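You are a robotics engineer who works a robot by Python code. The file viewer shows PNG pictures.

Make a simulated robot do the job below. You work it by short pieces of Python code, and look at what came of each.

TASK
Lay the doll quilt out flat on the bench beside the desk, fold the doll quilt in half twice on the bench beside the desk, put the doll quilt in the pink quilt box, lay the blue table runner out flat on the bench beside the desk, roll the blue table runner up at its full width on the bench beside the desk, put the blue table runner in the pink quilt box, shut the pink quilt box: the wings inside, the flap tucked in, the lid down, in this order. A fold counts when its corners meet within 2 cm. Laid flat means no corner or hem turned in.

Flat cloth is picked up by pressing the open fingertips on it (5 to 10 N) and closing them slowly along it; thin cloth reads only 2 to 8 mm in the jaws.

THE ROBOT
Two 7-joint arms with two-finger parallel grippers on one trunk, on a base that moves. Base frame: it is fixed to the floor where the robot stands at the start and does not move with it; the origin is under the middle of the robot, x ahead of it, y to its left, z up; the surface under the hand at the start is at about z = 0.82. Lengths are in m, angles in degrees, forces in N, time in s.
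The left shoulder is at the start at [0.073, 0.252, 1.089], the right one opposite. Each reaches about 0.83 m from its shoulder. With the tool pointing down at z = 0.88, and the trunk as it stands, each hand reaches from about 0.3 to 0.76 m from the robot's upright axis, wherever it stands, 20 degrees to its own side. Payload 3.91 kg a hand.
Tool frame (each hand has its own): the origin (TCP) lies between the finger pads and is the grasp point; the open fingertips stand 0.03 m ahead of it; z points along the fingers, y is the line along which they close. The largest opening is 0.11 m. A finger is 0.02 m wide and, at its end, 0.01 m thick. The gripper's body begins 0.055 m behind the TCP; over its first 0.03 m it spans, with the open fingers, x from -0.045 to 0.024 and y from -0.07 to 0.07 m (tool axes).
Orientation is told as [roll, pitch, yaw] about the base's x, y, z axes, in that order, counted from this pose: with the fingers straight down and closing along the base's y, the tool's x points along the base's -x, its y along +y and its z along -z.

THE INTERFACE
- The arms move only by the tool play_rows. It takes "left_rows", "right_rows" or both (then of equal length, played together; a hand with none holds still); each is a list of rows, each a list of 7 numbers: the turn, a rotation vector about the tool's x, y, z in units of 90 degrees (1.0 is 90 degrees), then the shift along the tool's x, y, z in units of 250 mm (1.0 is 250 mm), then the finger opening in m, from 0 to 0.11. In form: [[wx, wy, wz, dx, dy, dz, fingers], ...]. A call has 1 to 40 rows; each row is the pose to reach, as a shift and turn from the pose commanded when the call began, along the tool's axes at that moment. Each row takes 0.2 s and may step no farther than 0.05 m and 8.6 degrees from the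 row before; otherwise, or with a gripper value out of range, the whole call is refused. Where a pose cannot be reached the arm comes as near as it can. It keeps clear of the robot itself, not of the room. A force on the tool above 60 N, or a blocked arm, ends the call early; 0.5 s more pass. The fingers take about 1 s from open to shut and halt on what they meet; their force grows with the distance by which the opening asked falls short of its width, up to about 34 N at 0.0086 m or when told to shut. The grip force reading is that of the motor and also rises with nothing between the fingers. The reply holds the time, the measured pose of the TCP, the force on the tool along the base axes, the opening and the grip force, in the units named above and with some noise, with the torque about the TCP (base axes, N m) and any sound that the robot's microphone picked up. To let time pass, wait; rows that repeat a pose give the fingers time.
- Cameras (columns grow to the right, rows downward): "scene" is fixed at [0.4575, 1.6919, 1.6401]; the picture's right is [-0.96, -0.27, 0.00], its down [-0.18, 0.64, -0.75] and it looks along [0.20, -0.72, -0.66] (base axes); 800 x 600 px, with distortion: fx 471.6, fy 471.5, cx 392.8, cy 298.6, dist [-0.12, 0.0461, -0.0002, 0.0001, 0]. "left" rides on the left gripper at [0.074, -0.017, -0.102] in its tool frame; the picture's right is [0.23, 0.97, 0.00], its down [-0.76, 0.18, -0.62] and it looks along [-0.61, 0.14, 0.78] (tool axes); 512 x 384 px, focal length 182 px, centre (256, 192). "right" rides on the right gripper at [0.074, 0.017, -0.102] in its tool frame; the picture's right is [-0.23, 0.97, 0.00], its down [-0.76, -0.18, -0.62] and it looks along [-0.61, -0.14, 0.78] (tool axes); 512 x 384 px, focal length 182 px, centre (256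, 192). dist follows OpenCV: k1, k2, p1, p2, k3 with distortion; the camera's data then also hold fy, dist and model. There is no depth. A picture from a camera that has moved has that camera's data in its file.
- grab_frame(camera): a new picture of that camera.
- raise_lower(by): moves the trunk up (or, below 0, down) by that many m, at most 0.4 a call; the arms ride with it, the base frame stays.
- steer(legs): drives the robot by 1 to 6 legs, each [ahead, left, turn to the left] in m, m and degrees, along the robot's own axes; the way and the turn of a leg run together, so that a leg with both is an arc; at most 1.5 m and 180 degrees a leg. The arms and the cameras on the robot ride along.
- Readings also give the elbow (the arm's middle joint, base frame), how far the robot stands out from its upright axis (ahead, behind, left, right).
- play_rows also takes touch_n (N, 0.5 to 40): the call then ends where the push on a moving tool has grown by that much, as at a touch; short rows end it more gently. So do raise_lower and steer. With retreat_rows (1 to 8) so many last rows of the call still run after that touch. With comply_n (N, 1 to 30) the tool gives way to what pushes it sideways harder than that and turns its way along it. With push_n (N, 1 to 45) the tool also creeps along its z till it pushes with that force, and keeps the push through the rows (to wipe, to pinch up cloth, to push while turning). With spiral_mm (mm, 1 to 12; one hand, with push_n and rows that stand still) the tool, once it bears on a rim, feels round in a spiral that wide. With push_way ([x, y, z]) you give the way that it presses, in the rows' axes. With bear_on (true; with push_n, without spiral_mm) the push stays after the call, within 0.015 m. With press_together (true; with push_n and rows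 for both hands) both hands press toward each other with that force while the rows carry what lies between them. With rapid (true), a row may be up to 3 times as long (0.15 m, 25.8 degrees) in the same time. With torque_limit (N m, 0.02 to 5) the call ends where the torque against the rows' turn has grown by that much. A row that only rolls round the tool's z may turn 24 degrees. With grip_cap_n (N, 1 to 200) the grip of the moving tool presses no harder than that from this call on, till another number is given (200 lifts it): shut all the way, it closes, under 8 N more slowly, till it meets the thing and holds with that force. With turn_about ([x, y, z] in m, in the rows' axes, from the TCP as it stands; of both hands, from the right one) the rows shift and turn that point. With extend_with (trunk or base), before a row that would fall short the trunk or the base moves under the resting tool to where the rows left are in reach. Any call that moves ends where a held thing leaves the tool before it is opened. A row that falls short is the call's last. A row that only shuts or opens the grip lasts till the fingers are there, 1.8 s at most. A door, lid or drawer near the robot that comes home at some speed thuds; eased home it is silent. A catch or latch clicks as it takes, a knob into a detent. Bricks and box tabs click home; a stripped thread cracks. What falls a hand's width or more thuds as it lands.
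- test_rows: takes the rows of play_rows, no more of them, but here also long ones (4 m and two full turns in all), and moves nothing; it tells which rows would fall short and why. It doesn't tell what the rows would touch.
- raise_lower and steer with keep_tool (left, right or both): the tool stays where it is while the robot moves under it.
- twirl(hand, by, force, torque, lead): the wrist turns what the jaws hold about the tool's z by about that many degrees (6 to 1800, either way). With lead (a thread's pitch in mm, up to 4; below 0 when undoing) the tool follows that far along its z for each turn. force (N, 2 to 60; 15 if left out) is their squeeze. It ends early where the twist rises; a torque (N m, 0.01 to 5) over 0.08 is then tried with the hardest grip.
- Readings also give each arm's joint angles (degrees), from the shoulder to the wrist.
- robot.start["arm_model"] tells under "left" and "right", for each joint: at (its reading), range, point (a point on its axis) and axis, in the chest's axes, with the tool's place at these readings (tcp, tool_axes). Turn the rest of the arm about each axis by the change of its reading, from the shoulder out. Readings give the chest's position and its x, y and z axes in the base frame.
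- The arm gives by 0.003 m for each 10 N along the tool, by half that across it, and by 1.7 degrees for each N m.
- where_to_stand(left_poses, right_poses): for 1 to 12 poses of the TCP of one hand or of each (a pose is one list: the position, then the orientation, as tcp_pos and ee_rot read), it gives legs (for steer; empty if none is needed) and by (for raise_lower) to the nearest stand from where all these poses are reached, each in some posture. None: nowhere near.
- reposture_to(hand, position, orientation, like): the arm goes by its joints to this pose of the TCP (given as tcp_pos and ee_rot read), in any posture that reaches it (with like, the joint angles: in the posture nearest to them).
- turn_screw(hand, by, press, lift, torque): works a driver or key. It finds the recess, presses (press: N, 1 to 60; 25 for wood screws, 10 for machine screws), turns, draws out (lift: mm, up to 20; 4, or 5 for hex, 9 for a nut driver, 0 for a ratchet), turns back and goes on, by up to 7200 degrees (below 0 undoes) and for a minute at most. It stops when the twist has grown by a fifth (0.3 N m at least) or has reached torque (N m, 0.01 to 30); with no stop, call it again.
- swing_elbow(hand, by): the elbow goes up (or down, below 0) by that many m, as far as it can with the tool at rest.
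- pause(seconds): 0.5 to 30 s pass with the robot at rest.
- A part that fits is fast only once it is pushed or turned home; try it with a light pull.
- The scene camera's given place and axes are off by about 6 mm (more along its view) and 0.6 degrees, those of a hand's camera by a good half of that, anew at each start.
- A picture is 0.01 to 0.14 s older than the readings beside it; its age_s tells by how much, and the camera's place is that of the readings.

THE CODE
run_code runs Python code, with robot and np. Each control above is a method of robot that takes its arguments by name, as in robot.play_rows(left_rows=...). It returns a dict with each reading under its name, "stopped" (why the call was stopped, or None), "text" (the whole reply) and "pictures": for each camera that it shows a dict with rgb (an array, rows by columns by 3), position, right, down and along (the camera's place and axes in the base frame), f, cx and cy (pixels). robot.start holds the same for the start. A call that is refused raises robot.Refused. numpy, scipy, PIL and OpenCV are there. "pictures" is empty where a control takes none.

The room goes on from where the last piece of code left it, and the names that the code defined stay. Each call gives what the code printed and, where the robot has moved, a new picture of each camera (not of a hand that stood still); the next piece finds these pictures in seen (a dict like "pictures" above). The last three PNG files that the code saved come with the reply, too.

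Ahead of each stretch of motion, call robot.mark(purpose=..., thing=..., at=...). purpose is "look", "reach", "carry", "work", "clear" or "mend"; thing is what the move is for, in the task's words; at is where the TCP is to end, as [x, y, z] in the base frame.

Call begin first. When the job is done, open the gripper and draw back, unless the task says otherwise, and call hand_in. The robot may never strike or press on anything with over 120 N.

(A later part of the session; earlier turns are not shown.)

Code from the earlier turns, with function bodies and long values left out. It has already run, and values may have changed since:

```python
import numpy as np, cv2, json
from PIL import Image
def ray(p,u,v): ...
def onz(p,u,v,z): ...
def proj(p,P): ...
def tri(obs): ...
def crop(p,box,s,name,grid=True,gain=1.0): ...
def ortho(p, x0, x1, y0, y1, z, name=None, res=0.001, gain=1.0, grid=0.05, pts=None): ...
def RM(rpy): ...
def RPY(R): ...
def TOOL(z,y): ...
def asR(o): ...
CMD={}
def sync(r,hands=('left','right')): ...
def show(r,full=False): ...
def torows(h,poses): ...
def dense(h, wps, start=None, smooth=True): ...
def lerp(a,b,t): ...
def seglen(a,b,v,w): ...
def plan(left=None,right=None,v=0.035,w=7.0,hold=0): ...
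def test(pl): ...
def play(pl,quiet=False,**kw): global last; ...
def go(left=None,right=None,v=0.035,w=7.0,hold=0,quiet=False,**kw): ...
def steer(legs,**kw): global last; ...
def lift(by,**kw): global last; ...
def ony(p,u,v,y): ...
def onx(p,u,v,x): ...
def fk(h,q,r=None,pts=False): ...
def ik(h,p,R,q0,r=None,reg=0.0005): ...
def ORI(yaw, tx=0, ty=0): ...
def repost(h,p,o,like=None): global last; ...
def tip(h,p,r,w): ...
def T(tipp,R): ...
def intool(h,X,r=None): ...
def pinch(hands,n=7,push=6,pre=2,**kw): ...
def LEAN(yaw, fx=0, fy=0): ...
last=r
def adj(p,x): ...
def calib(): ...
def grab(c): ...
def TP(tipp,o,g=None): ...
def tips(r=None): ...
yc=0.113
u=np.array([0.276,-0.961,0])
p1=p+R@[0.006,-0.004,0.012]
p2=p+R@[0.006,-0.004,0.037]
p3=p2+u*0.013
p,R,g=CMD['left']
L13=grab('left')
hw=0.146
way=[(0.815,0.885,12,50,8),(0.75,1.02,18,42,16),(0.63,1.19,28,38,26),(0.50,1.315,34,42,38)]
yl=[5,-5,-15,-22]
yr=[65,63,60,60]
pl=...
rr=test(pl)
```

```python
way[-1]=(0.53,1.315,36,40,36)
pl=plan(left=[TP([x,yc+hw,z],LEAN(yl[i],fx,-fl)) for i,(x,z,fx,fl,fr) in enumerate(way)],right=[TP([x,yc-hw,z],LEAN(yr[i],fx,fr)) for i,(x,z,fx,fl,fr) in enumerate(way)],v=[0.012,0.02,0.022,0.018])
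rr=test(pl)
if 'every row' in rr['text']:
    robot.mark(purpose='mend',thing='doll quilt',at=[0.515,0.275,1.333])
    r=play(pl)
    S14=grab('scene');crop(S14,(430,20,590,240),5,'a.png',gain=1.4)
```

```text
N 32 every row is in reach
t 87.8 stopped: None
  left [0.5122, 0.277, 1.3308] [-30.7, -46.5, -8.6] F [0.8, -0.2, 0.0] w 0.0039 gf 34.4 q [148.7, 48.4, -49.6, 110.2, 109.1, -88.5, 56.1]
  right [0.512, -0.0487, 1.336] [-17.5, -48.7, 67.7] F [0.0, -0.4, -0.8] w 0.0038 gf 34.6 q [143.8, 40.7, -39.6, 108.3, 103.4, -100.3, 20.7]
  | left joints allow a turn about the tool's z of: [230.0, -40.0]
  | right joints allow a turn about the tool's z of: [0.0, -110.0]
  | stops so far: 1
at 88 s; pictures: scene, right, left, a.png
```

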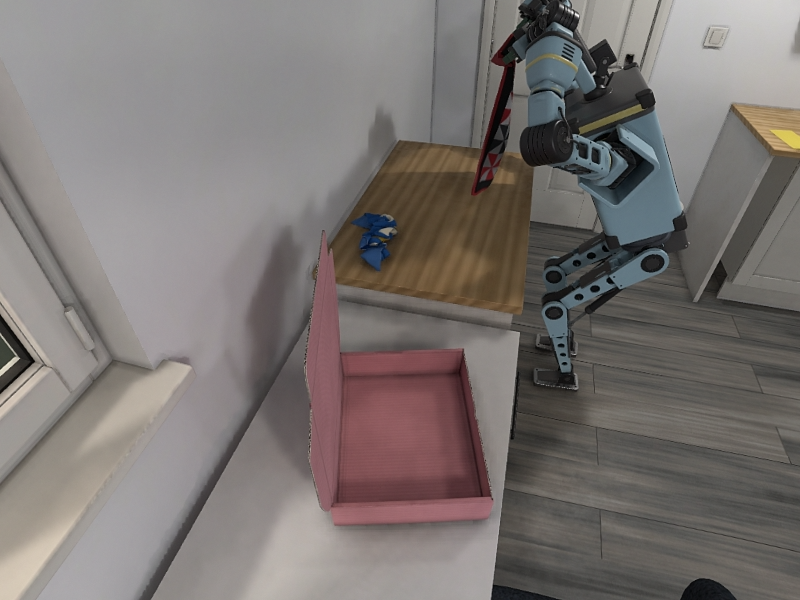

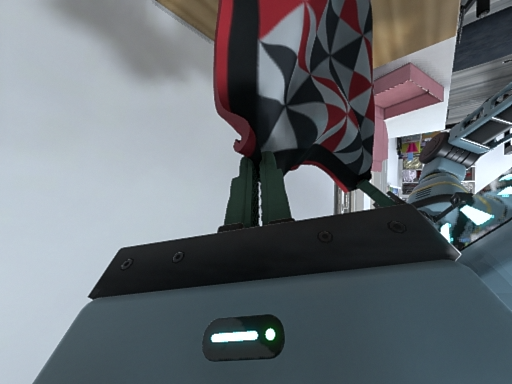

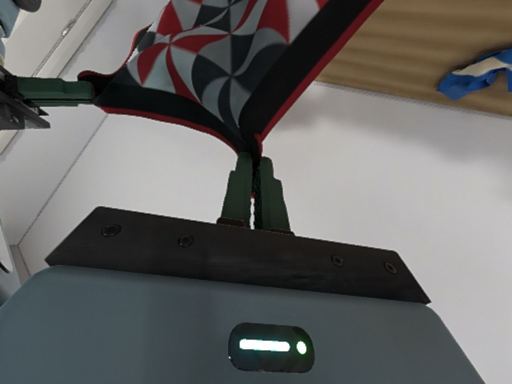

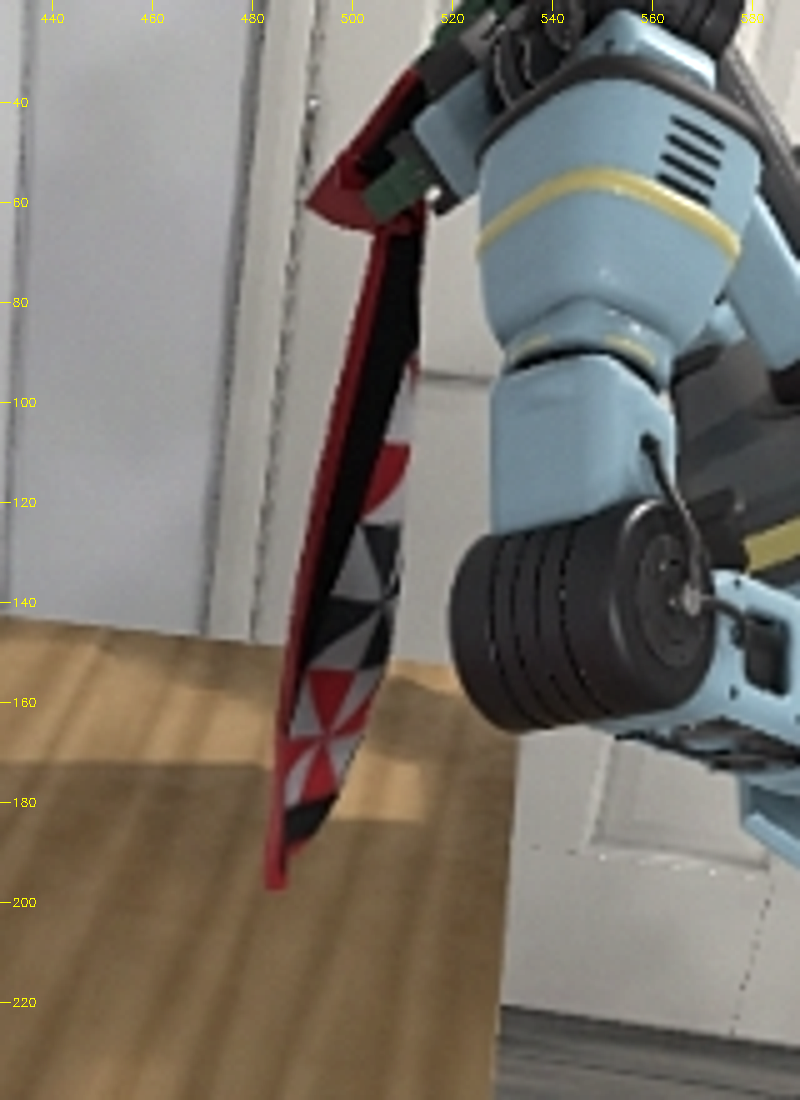

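```python
print('counter',onz(S14,732,104,0.9),onz(S14,771,150,0.9),onz(S14,697,302,0),onz(S14,718,298,0))
print('hem',ony(S14,485,197,0.29))
```

```text
counter [-0.5831 -1.0608  0.9   ] [-0.5745 -0.4553  0.9   ] [-0.6412 -0.5403  0.    ] [-0.7696 -0.6096  0.    ]
hem [0.5396 0.29   0.8923]
at 88 s; pictures: none, as the robot has not moved
```

```python
robot.mark(purpose='work',thing='doll quilt',at=[0.33,0.277,1.33])
r=steer([[-0.18,0,0]])
print(tips())
bx,by,bh=r['robot x, y, heading']
hw=0.150
x0=tips()['left'][0]
way=[(x0,1.18,27,36,30)]
yl=[-22];yr=[60]
pl=plan(left=[TP([x,yc+hw,z],LEAN(yl[i],fx,-fl)) for i,(x,z,fx,fl,fr) in enumerate(way)],right=[TP([x,yc-hw,z],LEAN(yr[i],fx,fr)) for i,(x,z,fx,fl,fr) in enumerate(way)],v=0.02)
rr=test(pl)
S15=grab('scene');print('hem');crop(S15,(480,20,660,260),4,'a.png',gain=1.4)
```

```text
t 91.3 stopped: None
  left [0.3349, 0.276, 1.3292] [-30.7, -46.5, -8.6] F [-0.3, -0.7, -1.6] w 0.0039 gf 33.5 q [148.7, 48.4, -49.6, 110.2, 109.1, -88.4, 56.1]
  right [0.3338, -0.0477, 1.3347] [-17.6, -48.7, 67.7] F [0.0, 0.5, -0.7] w 0.0038 gf 34.1 q [143.8, 40.8, -39.6, 108.4, 103.4, -100.3, 20.6]
  | stops so far: 1
[-0.0509, 0.1153, -0.2] [0.419, 0.306, 0.566, 0.536]
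{'left': array([0.3511, 0.2581, 1.3114]), 'right': array([ 0.3503, -0.0313,  1.3158])}
N 7 every row is in reach
hem
at 92 s; pictures: scene, right, left, a.png
```

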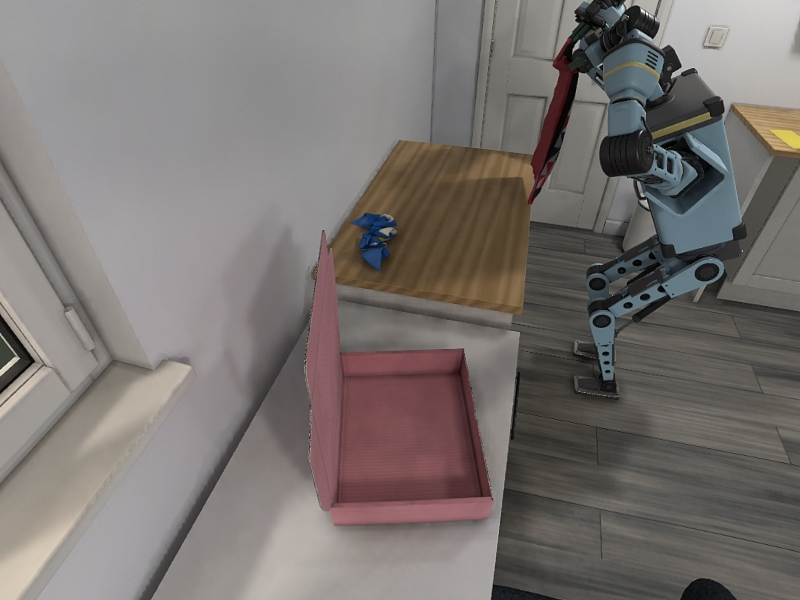

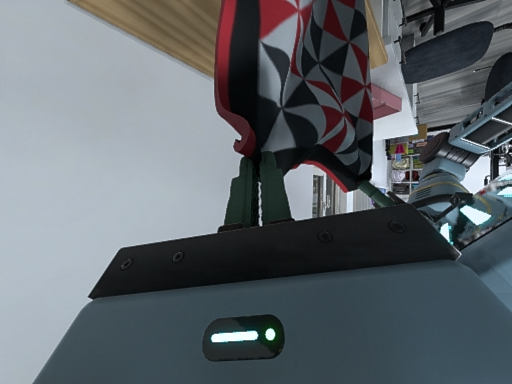

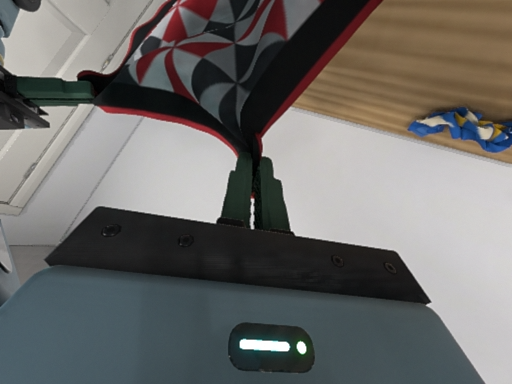

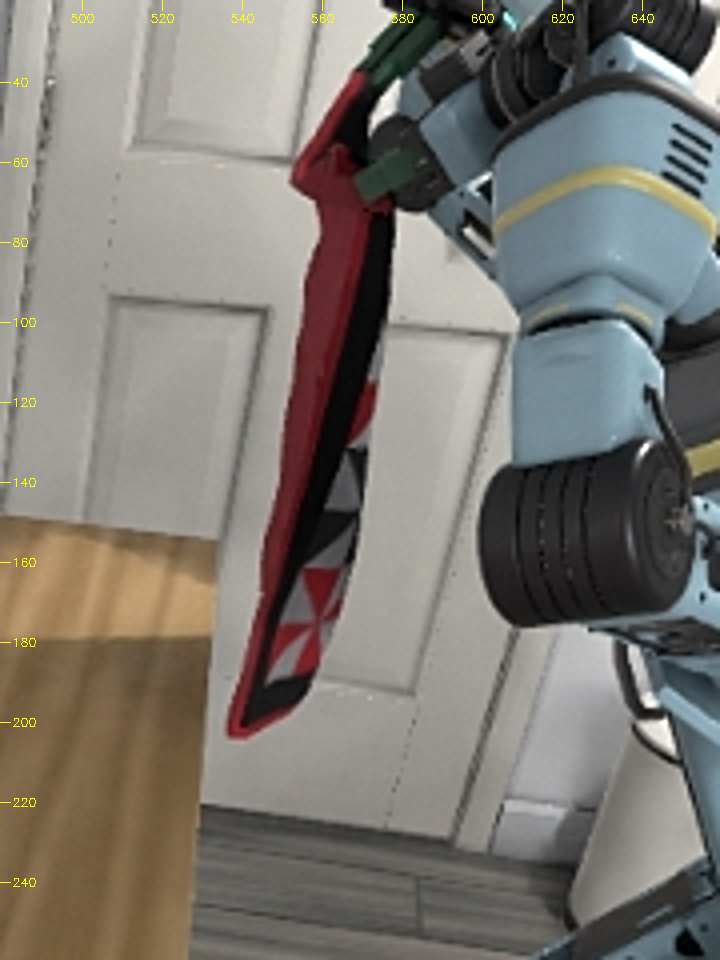

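```python
def both(way,yl,yr,hw,yc,v):
    return plan(left=[TP([x,yc+hw,z],LEAN(yl[i],fx,-fl)) for i,(x,z,fx,fl,fr) in enumerate(way)],right=[TP([x,yc-hw,z],LEAN(yr[i],fx,fr)) for i,(x,z,fx,fl,fr) in enumerate(way)],v=v)
pl=both([(0.338,1.22,27,37,32),(0.35,1.14,20,35,26),(0.45,1.05,16,32,18)],[-22,-22,-22],[60,60,62],0.150,yc,0.022)
rr=test(pl)
if 'every row' in rr['text']:
    robot.mark(purpose='work',thing='doll quilt',at=[0.84,0.275,0.862])
    r=play(pl,quiet=True);print(r['stopped'])
    if not r['stopped']:
        r=steer([[0.165,0,0]]);print(tips())
        S15=grab('scene');crop(S15,(420,80,600,280),5,'a.png',gain=1.4)
```

```text
N 16 every row is in reach
None
t 102.0 stopped: None
  left [0.6081, 0.2796, 1.0754] [-25.6, -25.9, -16.1] F [0.5, -0.1, 0.3] w 0.0039 gf 34.2 q [120.0, 52.4, -62.7, 113.4, 101.1, -78.7, 41.2]
  right [0.6059, -0.0473, 1.0776] [-5.9, -23.2, 63.0] F [-1.0, 0.9, -1.1] w 0.0038 gf 34.0 q [117.8, 42.4, -55.8, 112.0, 91.6, -98.3, 6.7]
  | stops so far: 1
[0.1057, 0.1154, 0.1] [0.541, 0.306, 0.576, 0.535]
{'left': array([0.6159, 0.2639, 1.0511]), 'right': array([ 0.614 , -0.0382,  1.0502])}
at 103 s; pictures: scene, right, left, a.png
```

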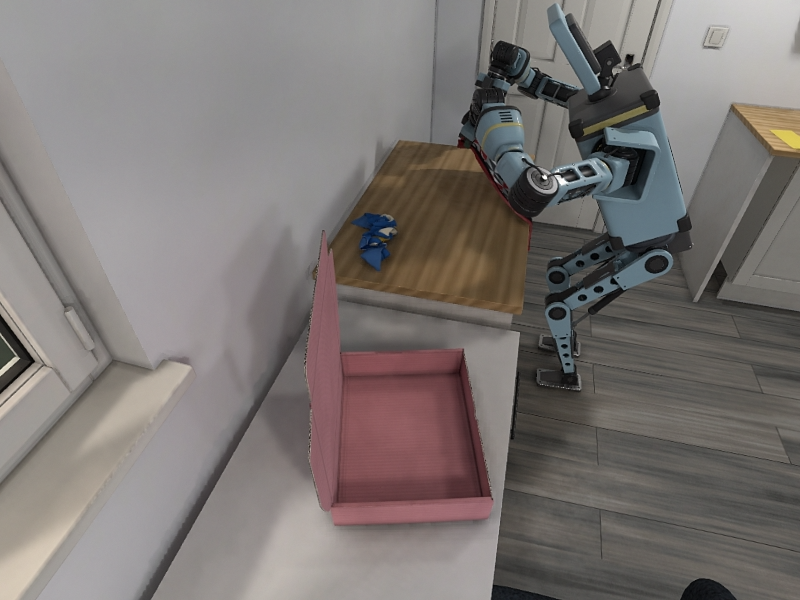

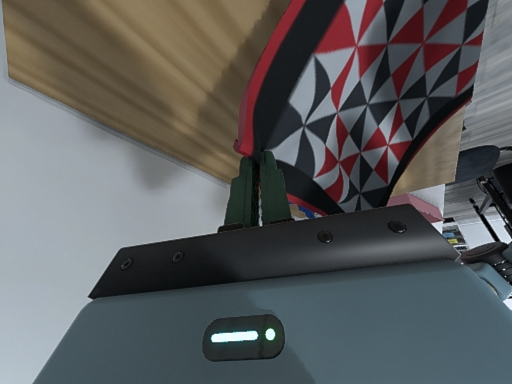

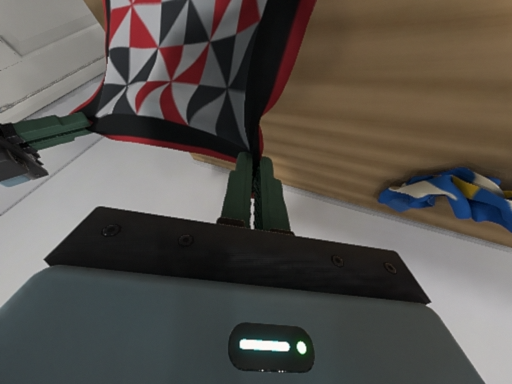

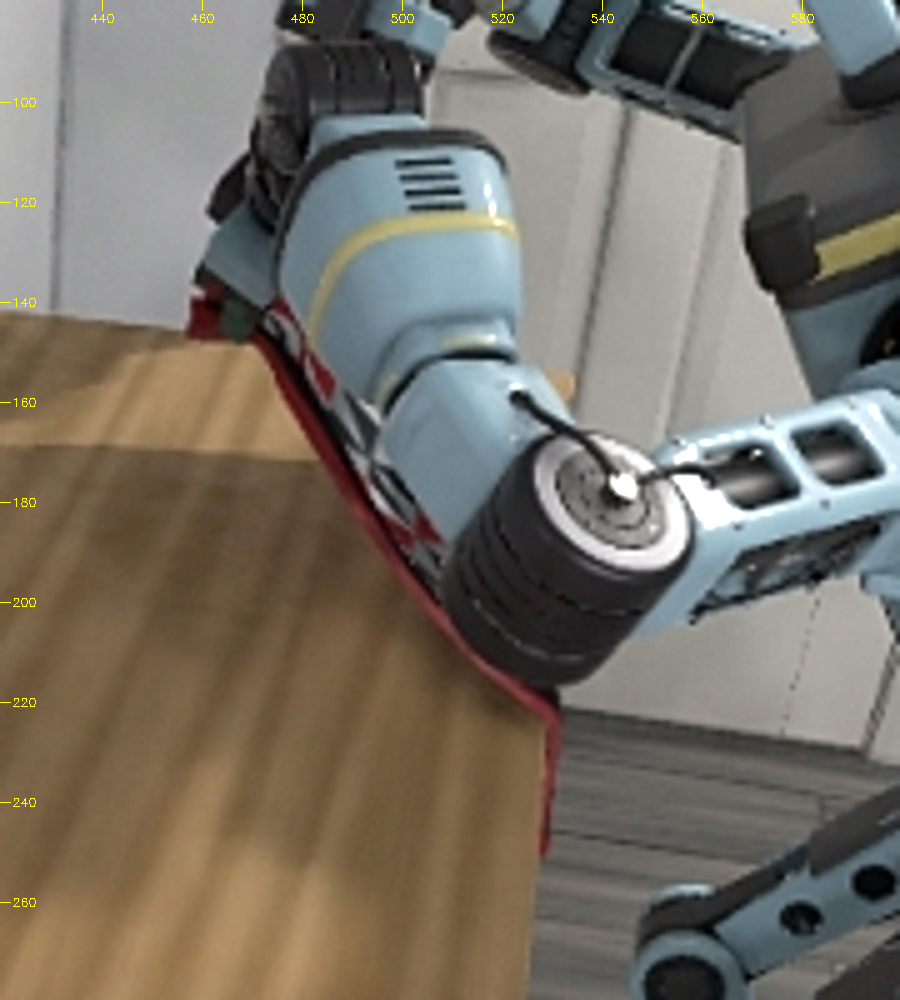

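```python
pl=both([(0.74,0.92,15,26,13),(0.815,0.853,14,22,10),(0.838,0.838,15,20,8)],[-22,-22,-22],[64,66,68],0.150,yc,[0.022,0.018,0.01])
rr=test(pl)
if 'every row' in rr['text']:
    r=play(pl);print(tips())
    S16=grab('scene');L16=grab('left');R16=grab('right')
    a=ortho(S16,0.33,1.0,-0.2,0.45,0.826,'a.png',res=0.0007,gain=1.5)
    a=ortho(L16,0.68,0.98,0.0,0.4,0.826,'b.png',res=0.0005,gain=1.6)
    a=ortho(R16,0.66,0.96,-0.15,0.25,0.826,'c.png',res=0.0005,gain=1.6)
```

```text
N 18 every row is in reach
t 106.9 stopped: None
  left [0.828, 0.2705, 0.8654] [-13.7, -21.3, -19.7] F [-0.6, 0.2, 0.5] w 0.0039 gf 34.0 q [109.2, 21.3, -74.0, 52.1, 85.2, -69.8, 5.0]
  right [0.831, -0.0408, 0.8664] [-11.1, -13.0, 69.2] F [0.2, 0.2, 0.3] w 0.0038 gf 33.6 q [109.0, 16.0, -70.3, 50.4, 69.7, -78.3, -36.4]
  | left joints allow a turn about the tool's z of: [170.0, -160.0]
  | right joints allow a turn about the tool's z of: [210.0, -130.0]
  | stops so far: 1
{'left': array([0.8356, 0.2602, 0.8382]), 'right': array([ 0.8388, -0.0367,  0.8377])}
at 107 s; pictures: scene, right, left, a.png, b.png, c.png
```

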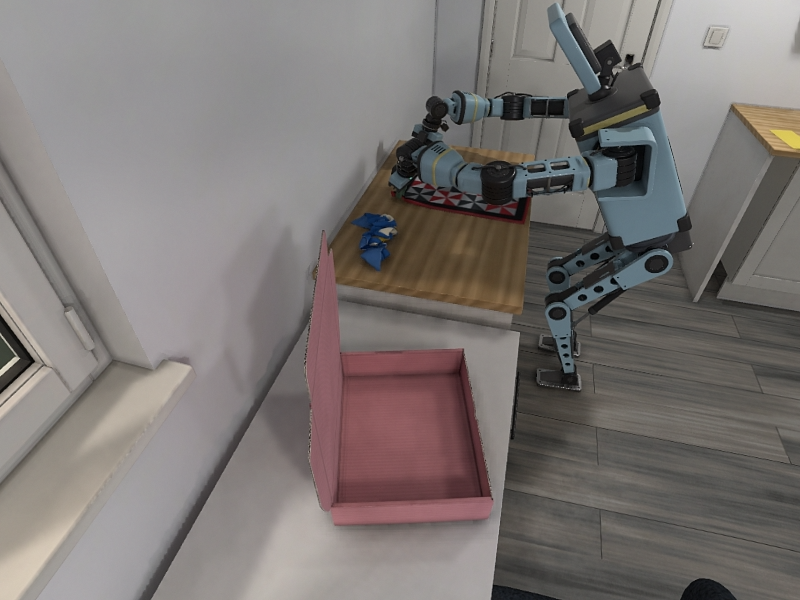

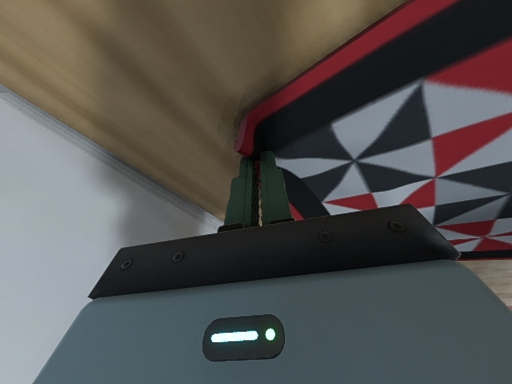

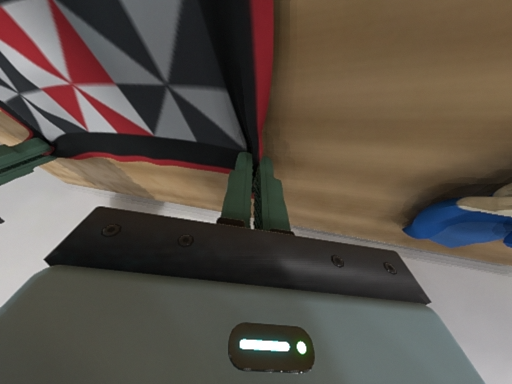

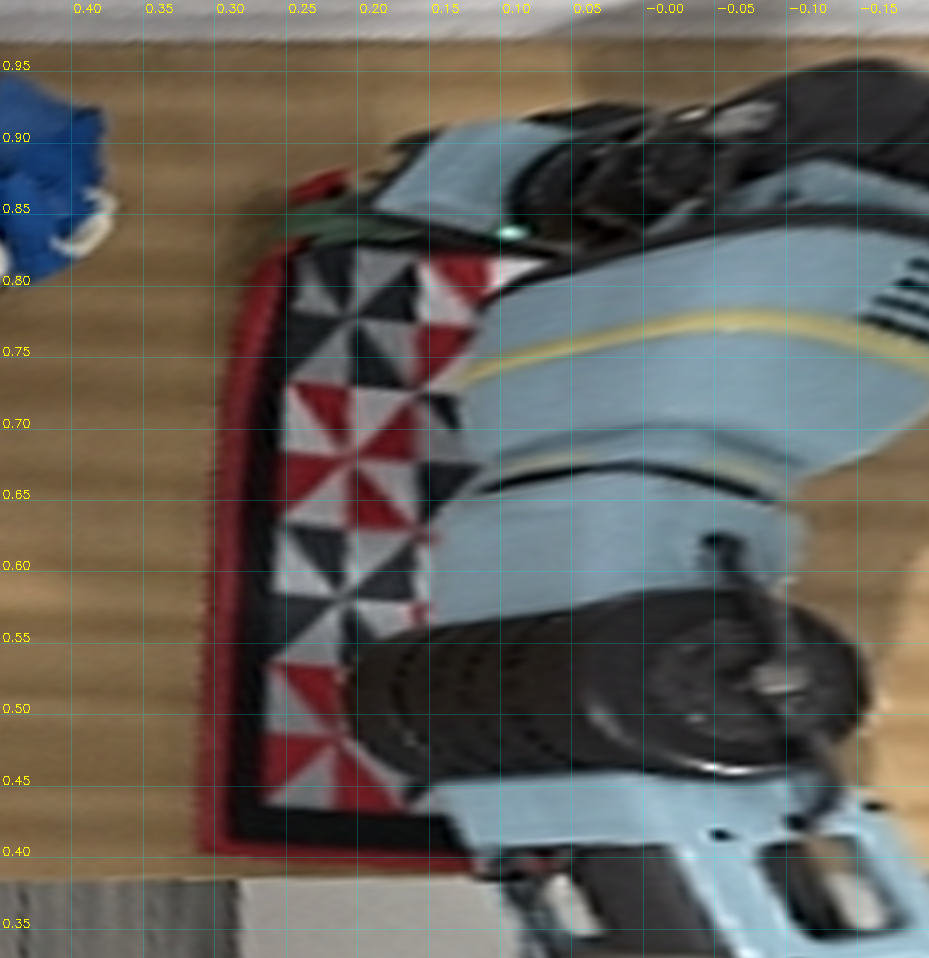

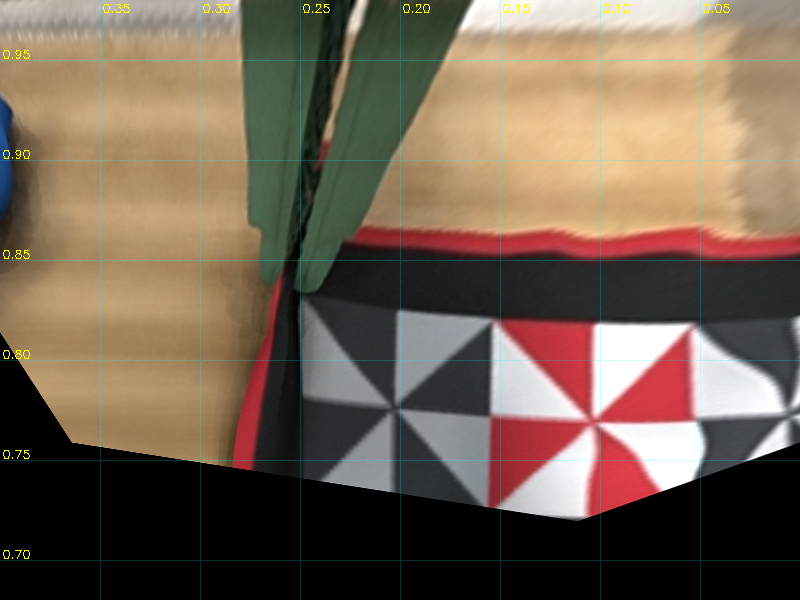

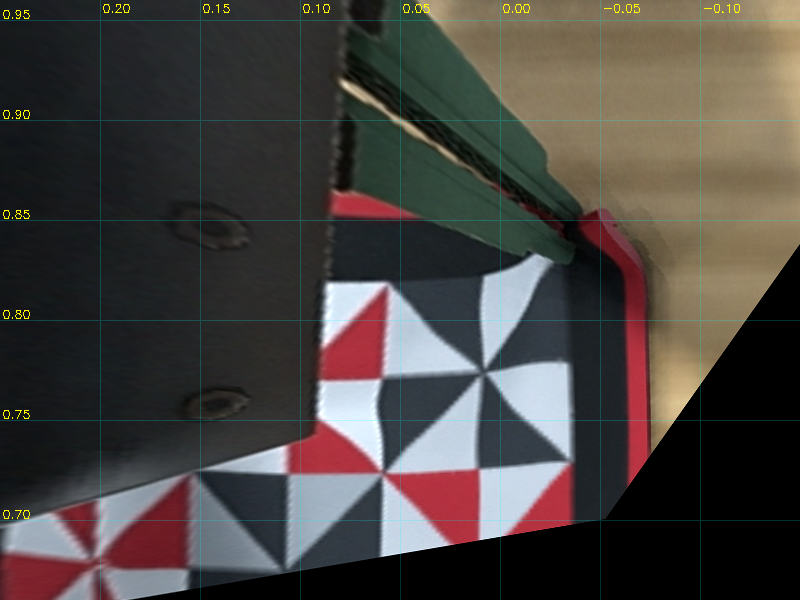

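```python
pL,RL,_=CMD['left'];pR,RR,_=CMD['right']
robot.mark(purpose='clear',thing='doll quilt',at=[0.74,0.33,1.04])
pl=plan(left=[(pL+[0.002,0.004,-0.002],None,0.0),(pL+[0.003,0.009,0],None,0.03),(pL+[0.003,0.016,0.035],None,0.04),([0.72,0.33,1.04],LEAN(-90,8,-5),0.04)],
 right=[(pR+[0.007,-0.003,-0.002],None,0.0),(pR+[0.012,-0.006,0],None,0.03),(pR+[0.014,-0.01,0.035],None,0.04),([0.72,-0.10,1.04],LEAN(90,8,5),0.04)],v=[0.004,0.004,0.015,0.035])
rr=test(pl)
if 'every row' in rr['text']:
    r=play(pl)
    S17=grab('scene');L17=grab('left');R17=grab('right')
    a=ortho(S17,0.33,1.0,-0.2,0.45,0.826,'a.png',res=0.0007,gain=1.5)
    a=ortho(L17,0.33,1.0,-0.2,0.45,0.826,'b.png',res=0.0007,gain=1.5)
    a=ortho(R17,0.33,1.0,-0.2,0.45,0.826,'c.png',res=0.0007,gain=1.5)
```

```text
N 18 every row is in reach
t 111.0 stopped: None
  left [0.7181, 0.329, 1.0395] [8.3, -5.1, -90.5] F [-0.8, 0.3, -0.1] w 0.0401 gf 0.2 q [127.3, 35.4, -75.6, 80.4, 90.0, -99.4, -44.4]
  right [0.7189, -0.1, 1.0405] [-8.2, -4.7, 90.7] F [0.6, 0.0, 0.2] w 0.0402 gf 0.0 q [121.8, 33.2, -66.4, 79.7, 84.0, -104.8, -45.3]
  | left joints allow a turn about the tool's z of: [120.0, -210.0]
  | right joints allow a turn about the tool's z of: [220.0, -120.0]
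  | stops so far: 1
at 111 s; pictures: scene, right, left, a.png, b.png, c.png
```

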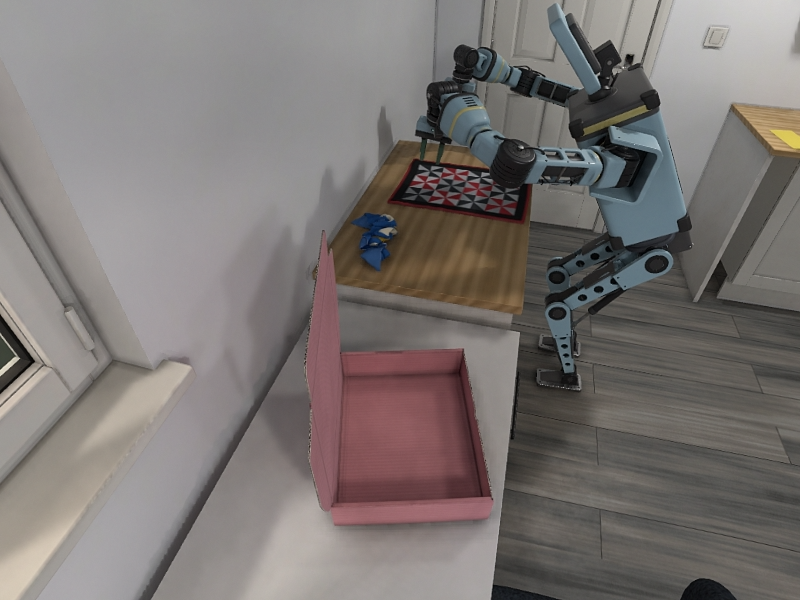

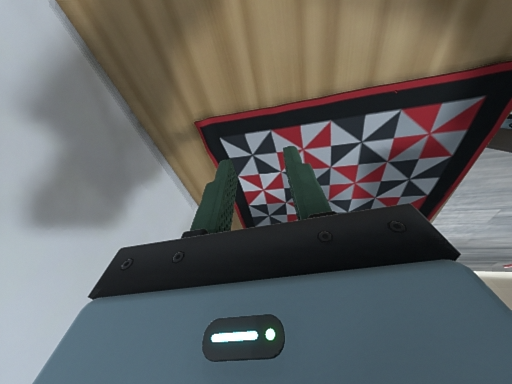

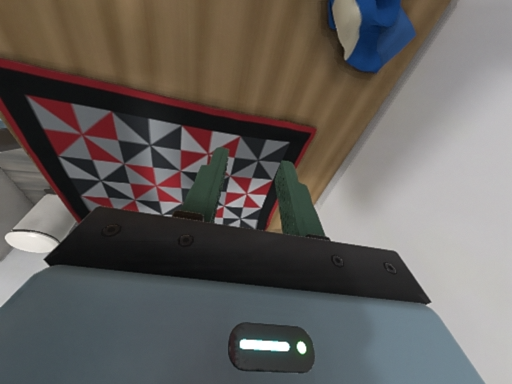

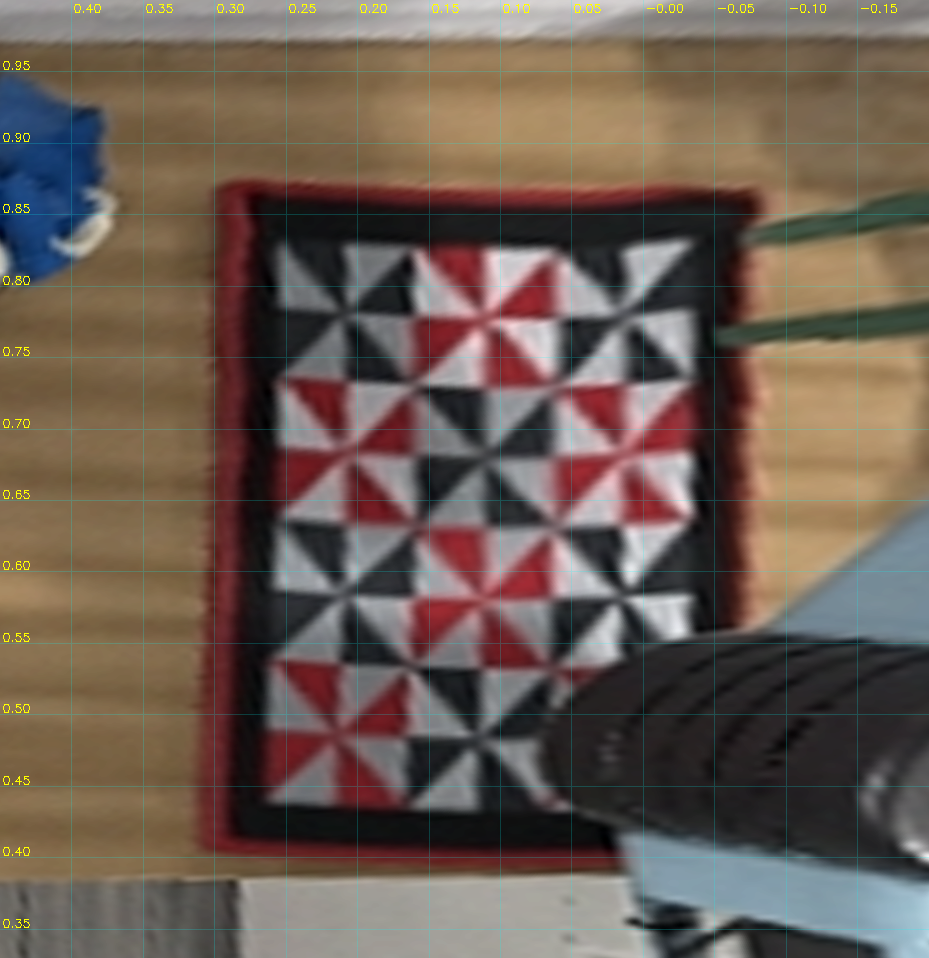

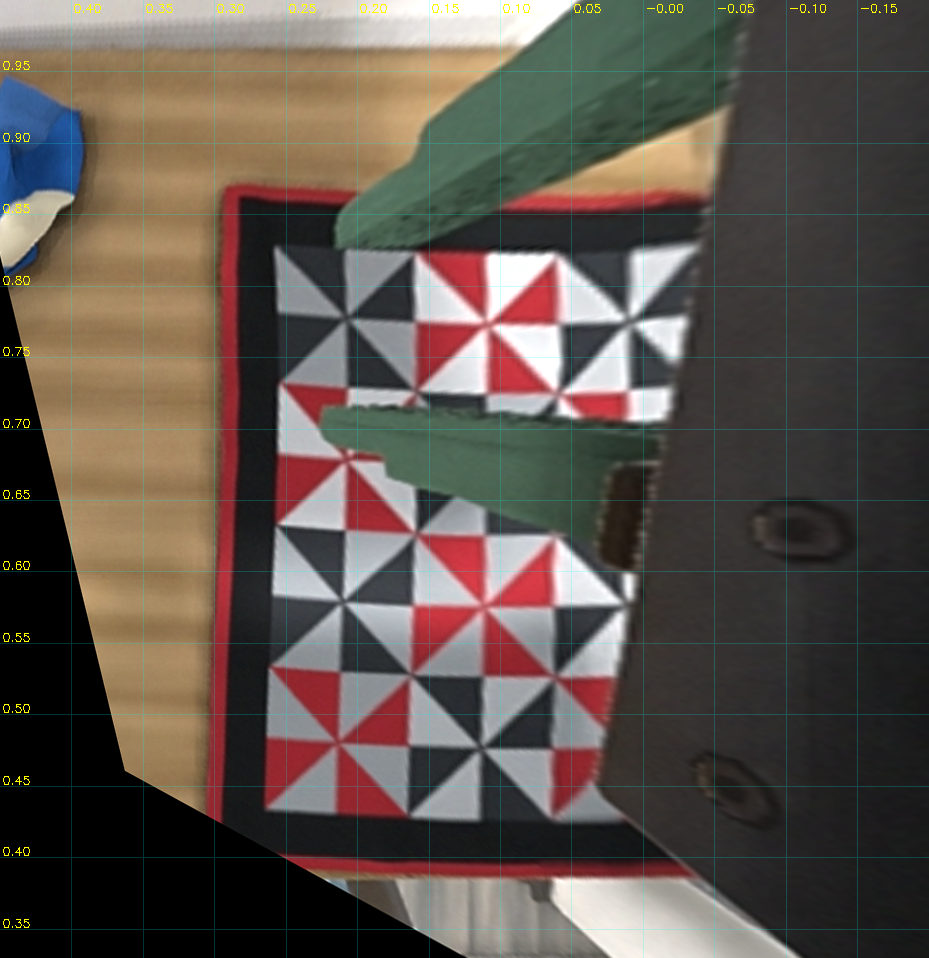

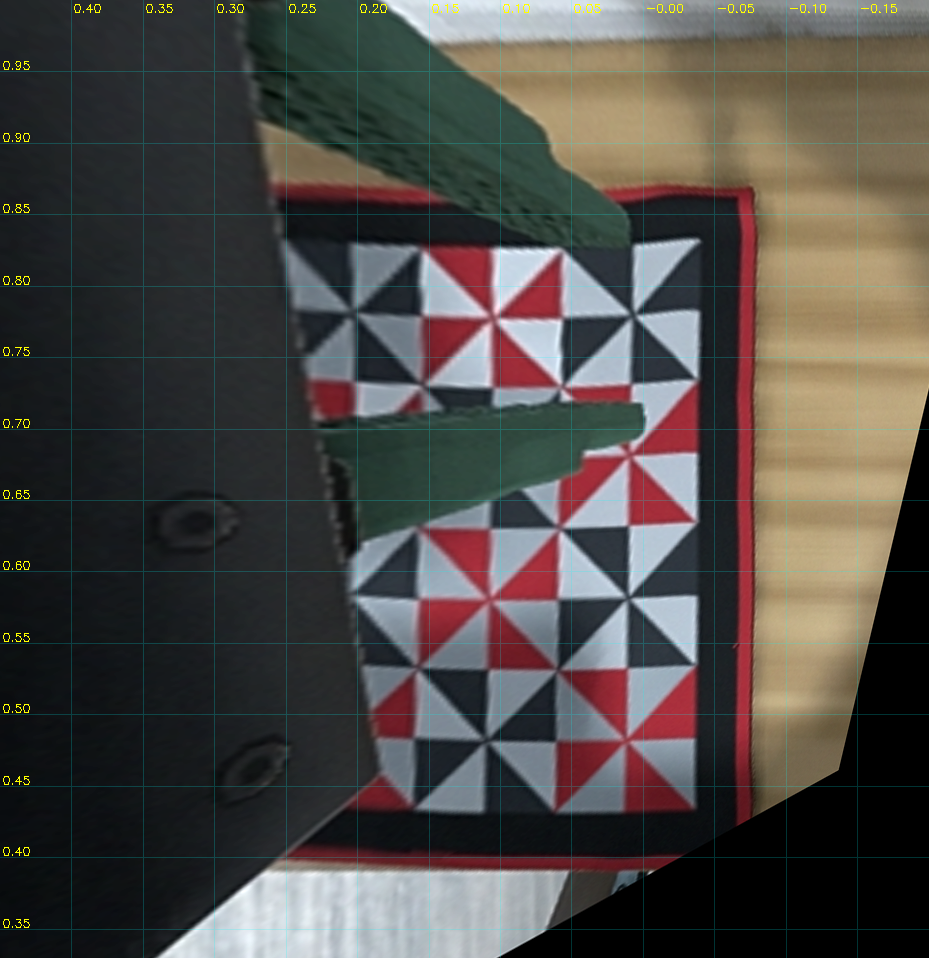

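```python
for x in (0.81,0.825,0.84,0.85):
    rows=torows('left',[(T([x,0.277,0.823],ORI(-90)),ORI(-90),0.04)])
    print(x,robot.test_rows(left_rows=rows)['text'])
for x in (0.41,0.43):
    rows=torows('left',[(T([x,0.277,0.823],ORI(-90)),ORI(-90),0.04)])
    print(x,robot.test_rows(left_rows=rows)['text'])
for x in (0.80,0.82,0.835):
    print(x,robot.where_to_stand(left_poses=[[x,0.277,0.853,0,0,-90]],right_poses=[[x,-0.055,0.853,0,0,90]])['text'])
print(last['chest position'],last['trunk travel left (down, up)'])
```

```text
0.81 every row is in reach
0.825 left hand would fall short: row 1 (row 1: the arm is stretched; short by 0.007 m and 0.0 degrees; the last pose is in reach with the trunk moved by -0.05 m; with extend_with the robot looks for a place from which the rows are in reach)
0.84 left hand would fall short: row 1 (row 1: the arm is stretched; short by 0.028 m and 1.0 degrees; the last pose is in reach with the trunk moved by -0.15 m; with extend_with the robot looks for a place from which the rows are in reach)
0.85 left hand would fall short: row 1 (row 1: the arm is stretched; short by 0.041 m and 2.0 degrees; no clear posture reaches the last pose from here; it does with the base 0.1 m ahead and 0.0 to the left; it does with the tool turned by [0.0, -30.0, 0.0] degrees about the base axes; with extend_with the robot looks for a place from which the rows are in reach)
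0.41 left hand would fall short: row 1 (row 1: joint 4 at its end (1 is at the shoulder); short by 0.013 m and 0.0 degrees; the last pose is in reach with the trunk moved by 0.05 m; with extend_with the robot looks for a place from which the rows are in reach)
0.43 every row is in reach
0.8 legs: []
by: -0.2
0.82 legs: None
by: None
0.835 legs: None
by: None
[0.1656, 0.1133, 1.0962] [-0.35, 0.164]
at 111 s; pictures: scene
```

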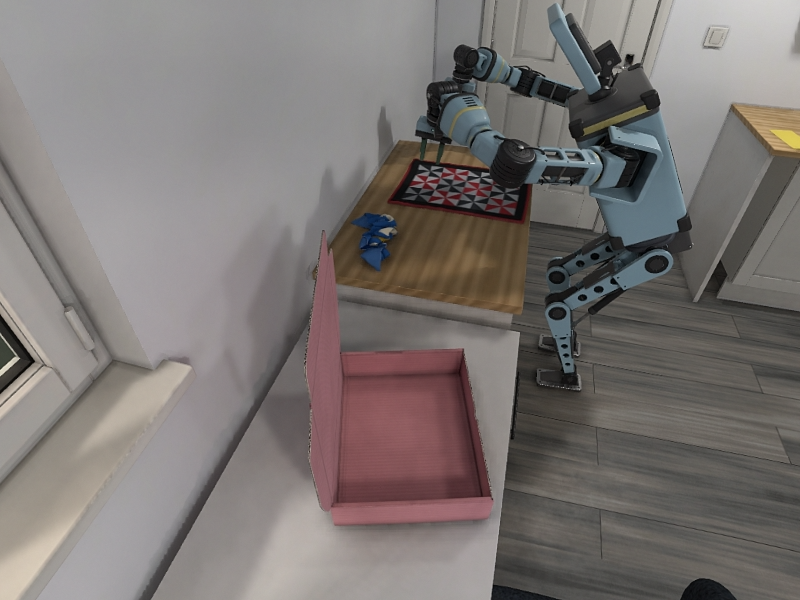

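```python
oL=ORI(-90,-5);oR=ORI(90,-5)
pl=plan(left=[TP([0.53,0.30,0.96],ORI(-90,0),0.046),TP([0.426,0.282,0.875],oL,0.046)],right=[TP([0.53,-0.075,0.96],ORI(90,0),0.046),TP([0.426,-0.056,0.875],oR,0.046)],v=[0.035,0.025])
rr=test(pl)
print(robot.test_rows(left_rows=torows('left',[pl['left'][-1],TP([0.423,0.282,0.82],oL,0.046)]),right_rows=torows('right',[pl['right'][-1],TP([0.423,-0.056,0.82],oR,0.046)]))['text'])
```

```text
N 12 every row is in reach
every row is in reach
at 111 s; pictures: scene
```

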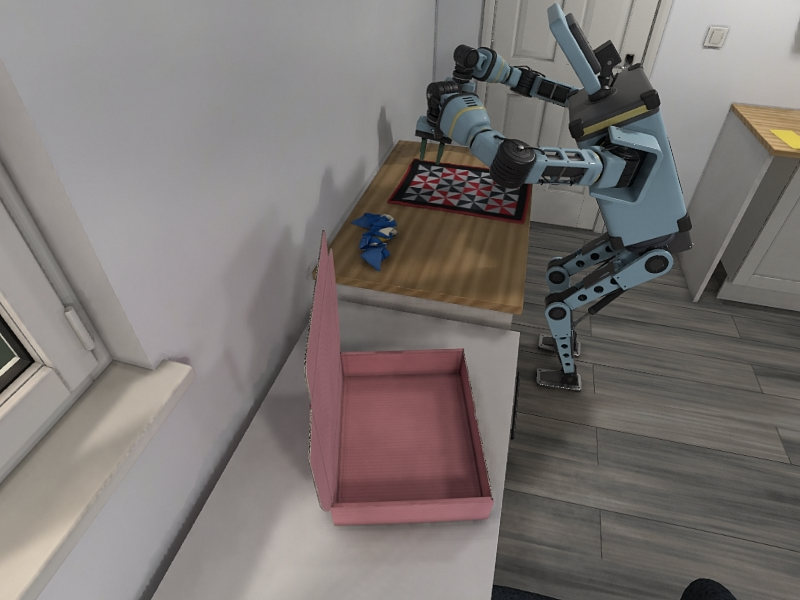

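```python
robot.mark(purpose='reach',thing='doll quilt',at=[0.424,0.28,0.855])
r=play(pl);print(r['left_elbow'],r['right_elbow'])
L18=grab('left');R18=grab('right')
a=ortho(L18,0.35,0.55,0.15,0.35,0.826,'b.png',res=0.00025,gain=1.5,grid=0.02)
a=ortho(R18,0.35,0.55,-0.12,0.08,0.826,'c.png',res=0.00025,gain=1.5,grid=0.02)
```

```text
t 113.9 stopped: None
  left [0.4257, 0.279, 0.9056] [-0.3, 5.0, -90.0] F [-0.2, -0.5, -0.8] w 0.0463 gf 0.0 q [116.9, 42.7, -84.7, 142.4, 91.5, -98.8, 9.6]
  right [0.4243, -0.0543, 0.9033] [-0.1, 4.8, 89.9] F [0.0, 0.9, 0.1] w 0.046 gf 0.0 q [116.4, 43.5, -84.3, 142.7, 91.0, -98.9, 9.3]
  | left joints allow a turn about the tool's z of: [180.0, -160.0]
  | right joints allow a turn about the tool's z of: [160.0, -180.0]
  | stops so far: 1
[0.4456, 0.5709, 1.0752] [0.4433, -0.3445, 1.0722]
at 114 s; pictures: scene, right, left, b.png, c.png
```

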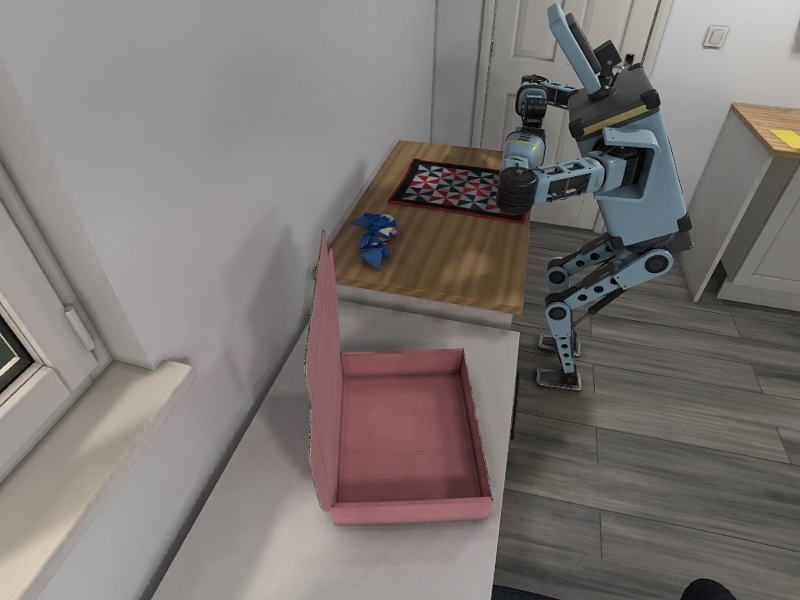

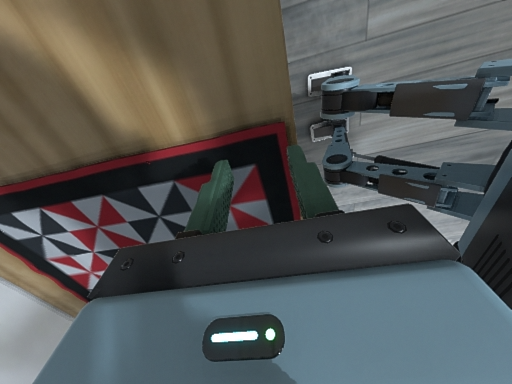

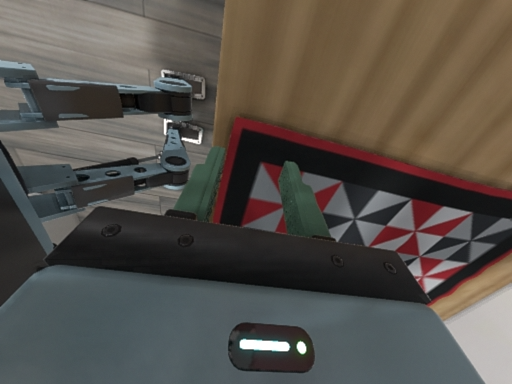

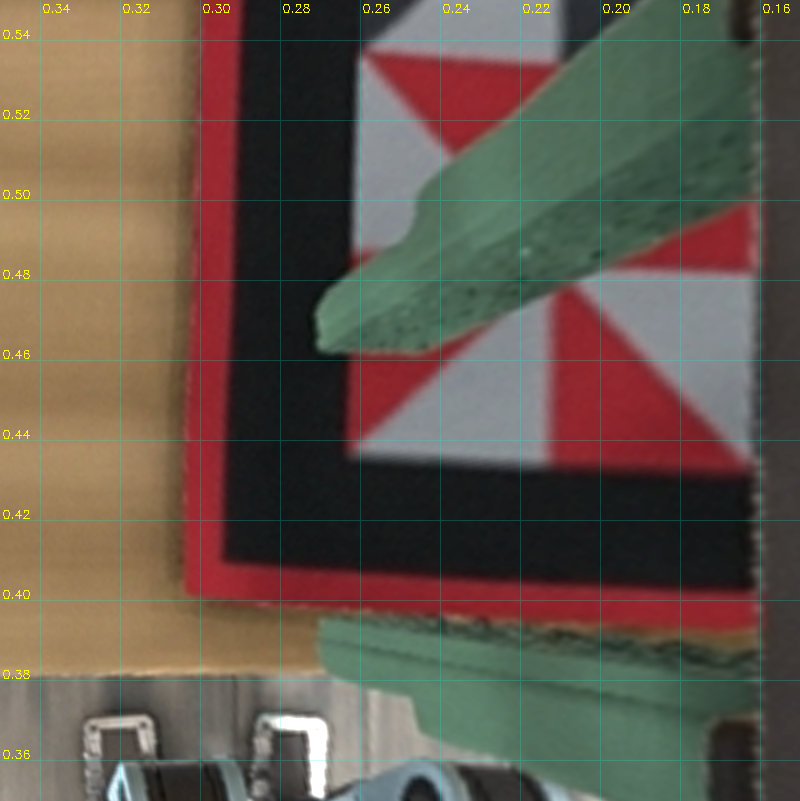

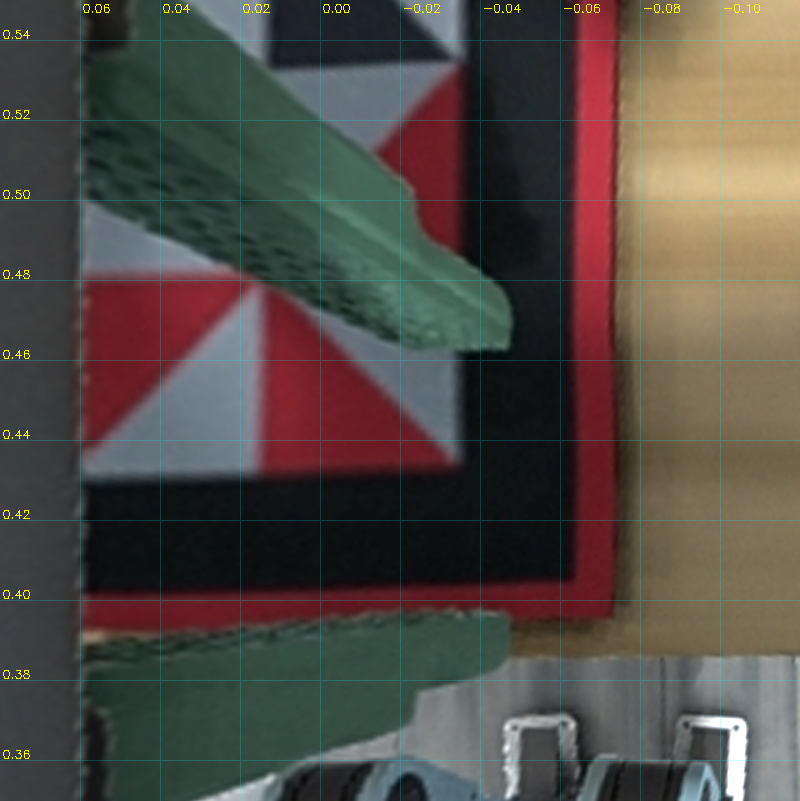

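```python
oL=ORI(-91,-4);oR=ORI(89,-4)
r=go(left=[TP([0.4315,0.2825,0.84],oL,0.046),TP([0.4315,0.2825,0.8285],oL,0.046)],right=[TP([0.427,-0.052,0.84],oR,0.046),TP([0.427,-0.052,0.8285],oR,0.046)],v=[0.018,0.006],quiet=True)
print(r['stopped'],tips(),r['left_force'],r['right_force'])
L19=grab('left');R19=grab('right')
def pinch(hands,n=6,push=6,pre=3,gend=0.014,**kw):
    pl={}
    for h in hands:
        p,R,g=CMD[h]
        pl[h]=[(p,R,g)]*pre+[(p,R,g+(gend-g)*(k+1)/n) for k in range(n)]+[(p,R,0.0)]*2
    return play(pl,push_n=push,**kw)
r=pinch(['left','right'],n=5);print(tips())
L20=grab('left');R20=grab('right')
def side(ps,box,s,name,gain=1.6):
    ims=[np.array(Image.fromarray(p['rgb']).crop(box).resize(((box[2]-box[0])*s,(box[3]-box[1])*s),Image.BICUBIC)) for p in ps]
    Image.fromarray(np.clip(np.hstack(ims).astype(float)*gain,0,255).astype(np.uint8)).save(name)
side([L19,R19],(180,90,340,230),4,'a.png');side([L20,R20],(180,90,340,230),4,'b.png')
```

```text
None {'left': array([0.4311, 0.2827, 0.8289]), 'right': array([ 0.4267, -0.0535,  0.8267])} [-0.1, 0.3, -0.2] [-0.5, 0.1, 0.4]
t 122.6 stopped: None
  left [0.4311, 0.2802, 0.8544] [-0.1, 4.0, -91.2] F [-0.1, 0.8, 6.3] w 0.0055 gf 7.8 q [110.2, 44.1, -89.5, 141.0, 80.5, -95.4, 5.7]
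  right [0.4255, -0.0513, 0.8539] [-0.2, 3.9, 89.0] F [-0.2, -0.6, 5.7] w 0.0039 gf 34.1 q [109.7, 43.6, -89.3, 141.8, 80.1, -95.8, 8.9]
  | left joints allow a turn about the tool's z of: [180.0, -170.0]
  | right joints allow a turn about the tool's z of: [160.0, -180.0]
  | stops so far: 1
{'left': array([0.4311, 0.2823, 0.8245]), 'right': array([ 0.4256, -0.0533,  0.824 ])}
at 123 s; pictures: scene, right, left, a.png, b.png
```

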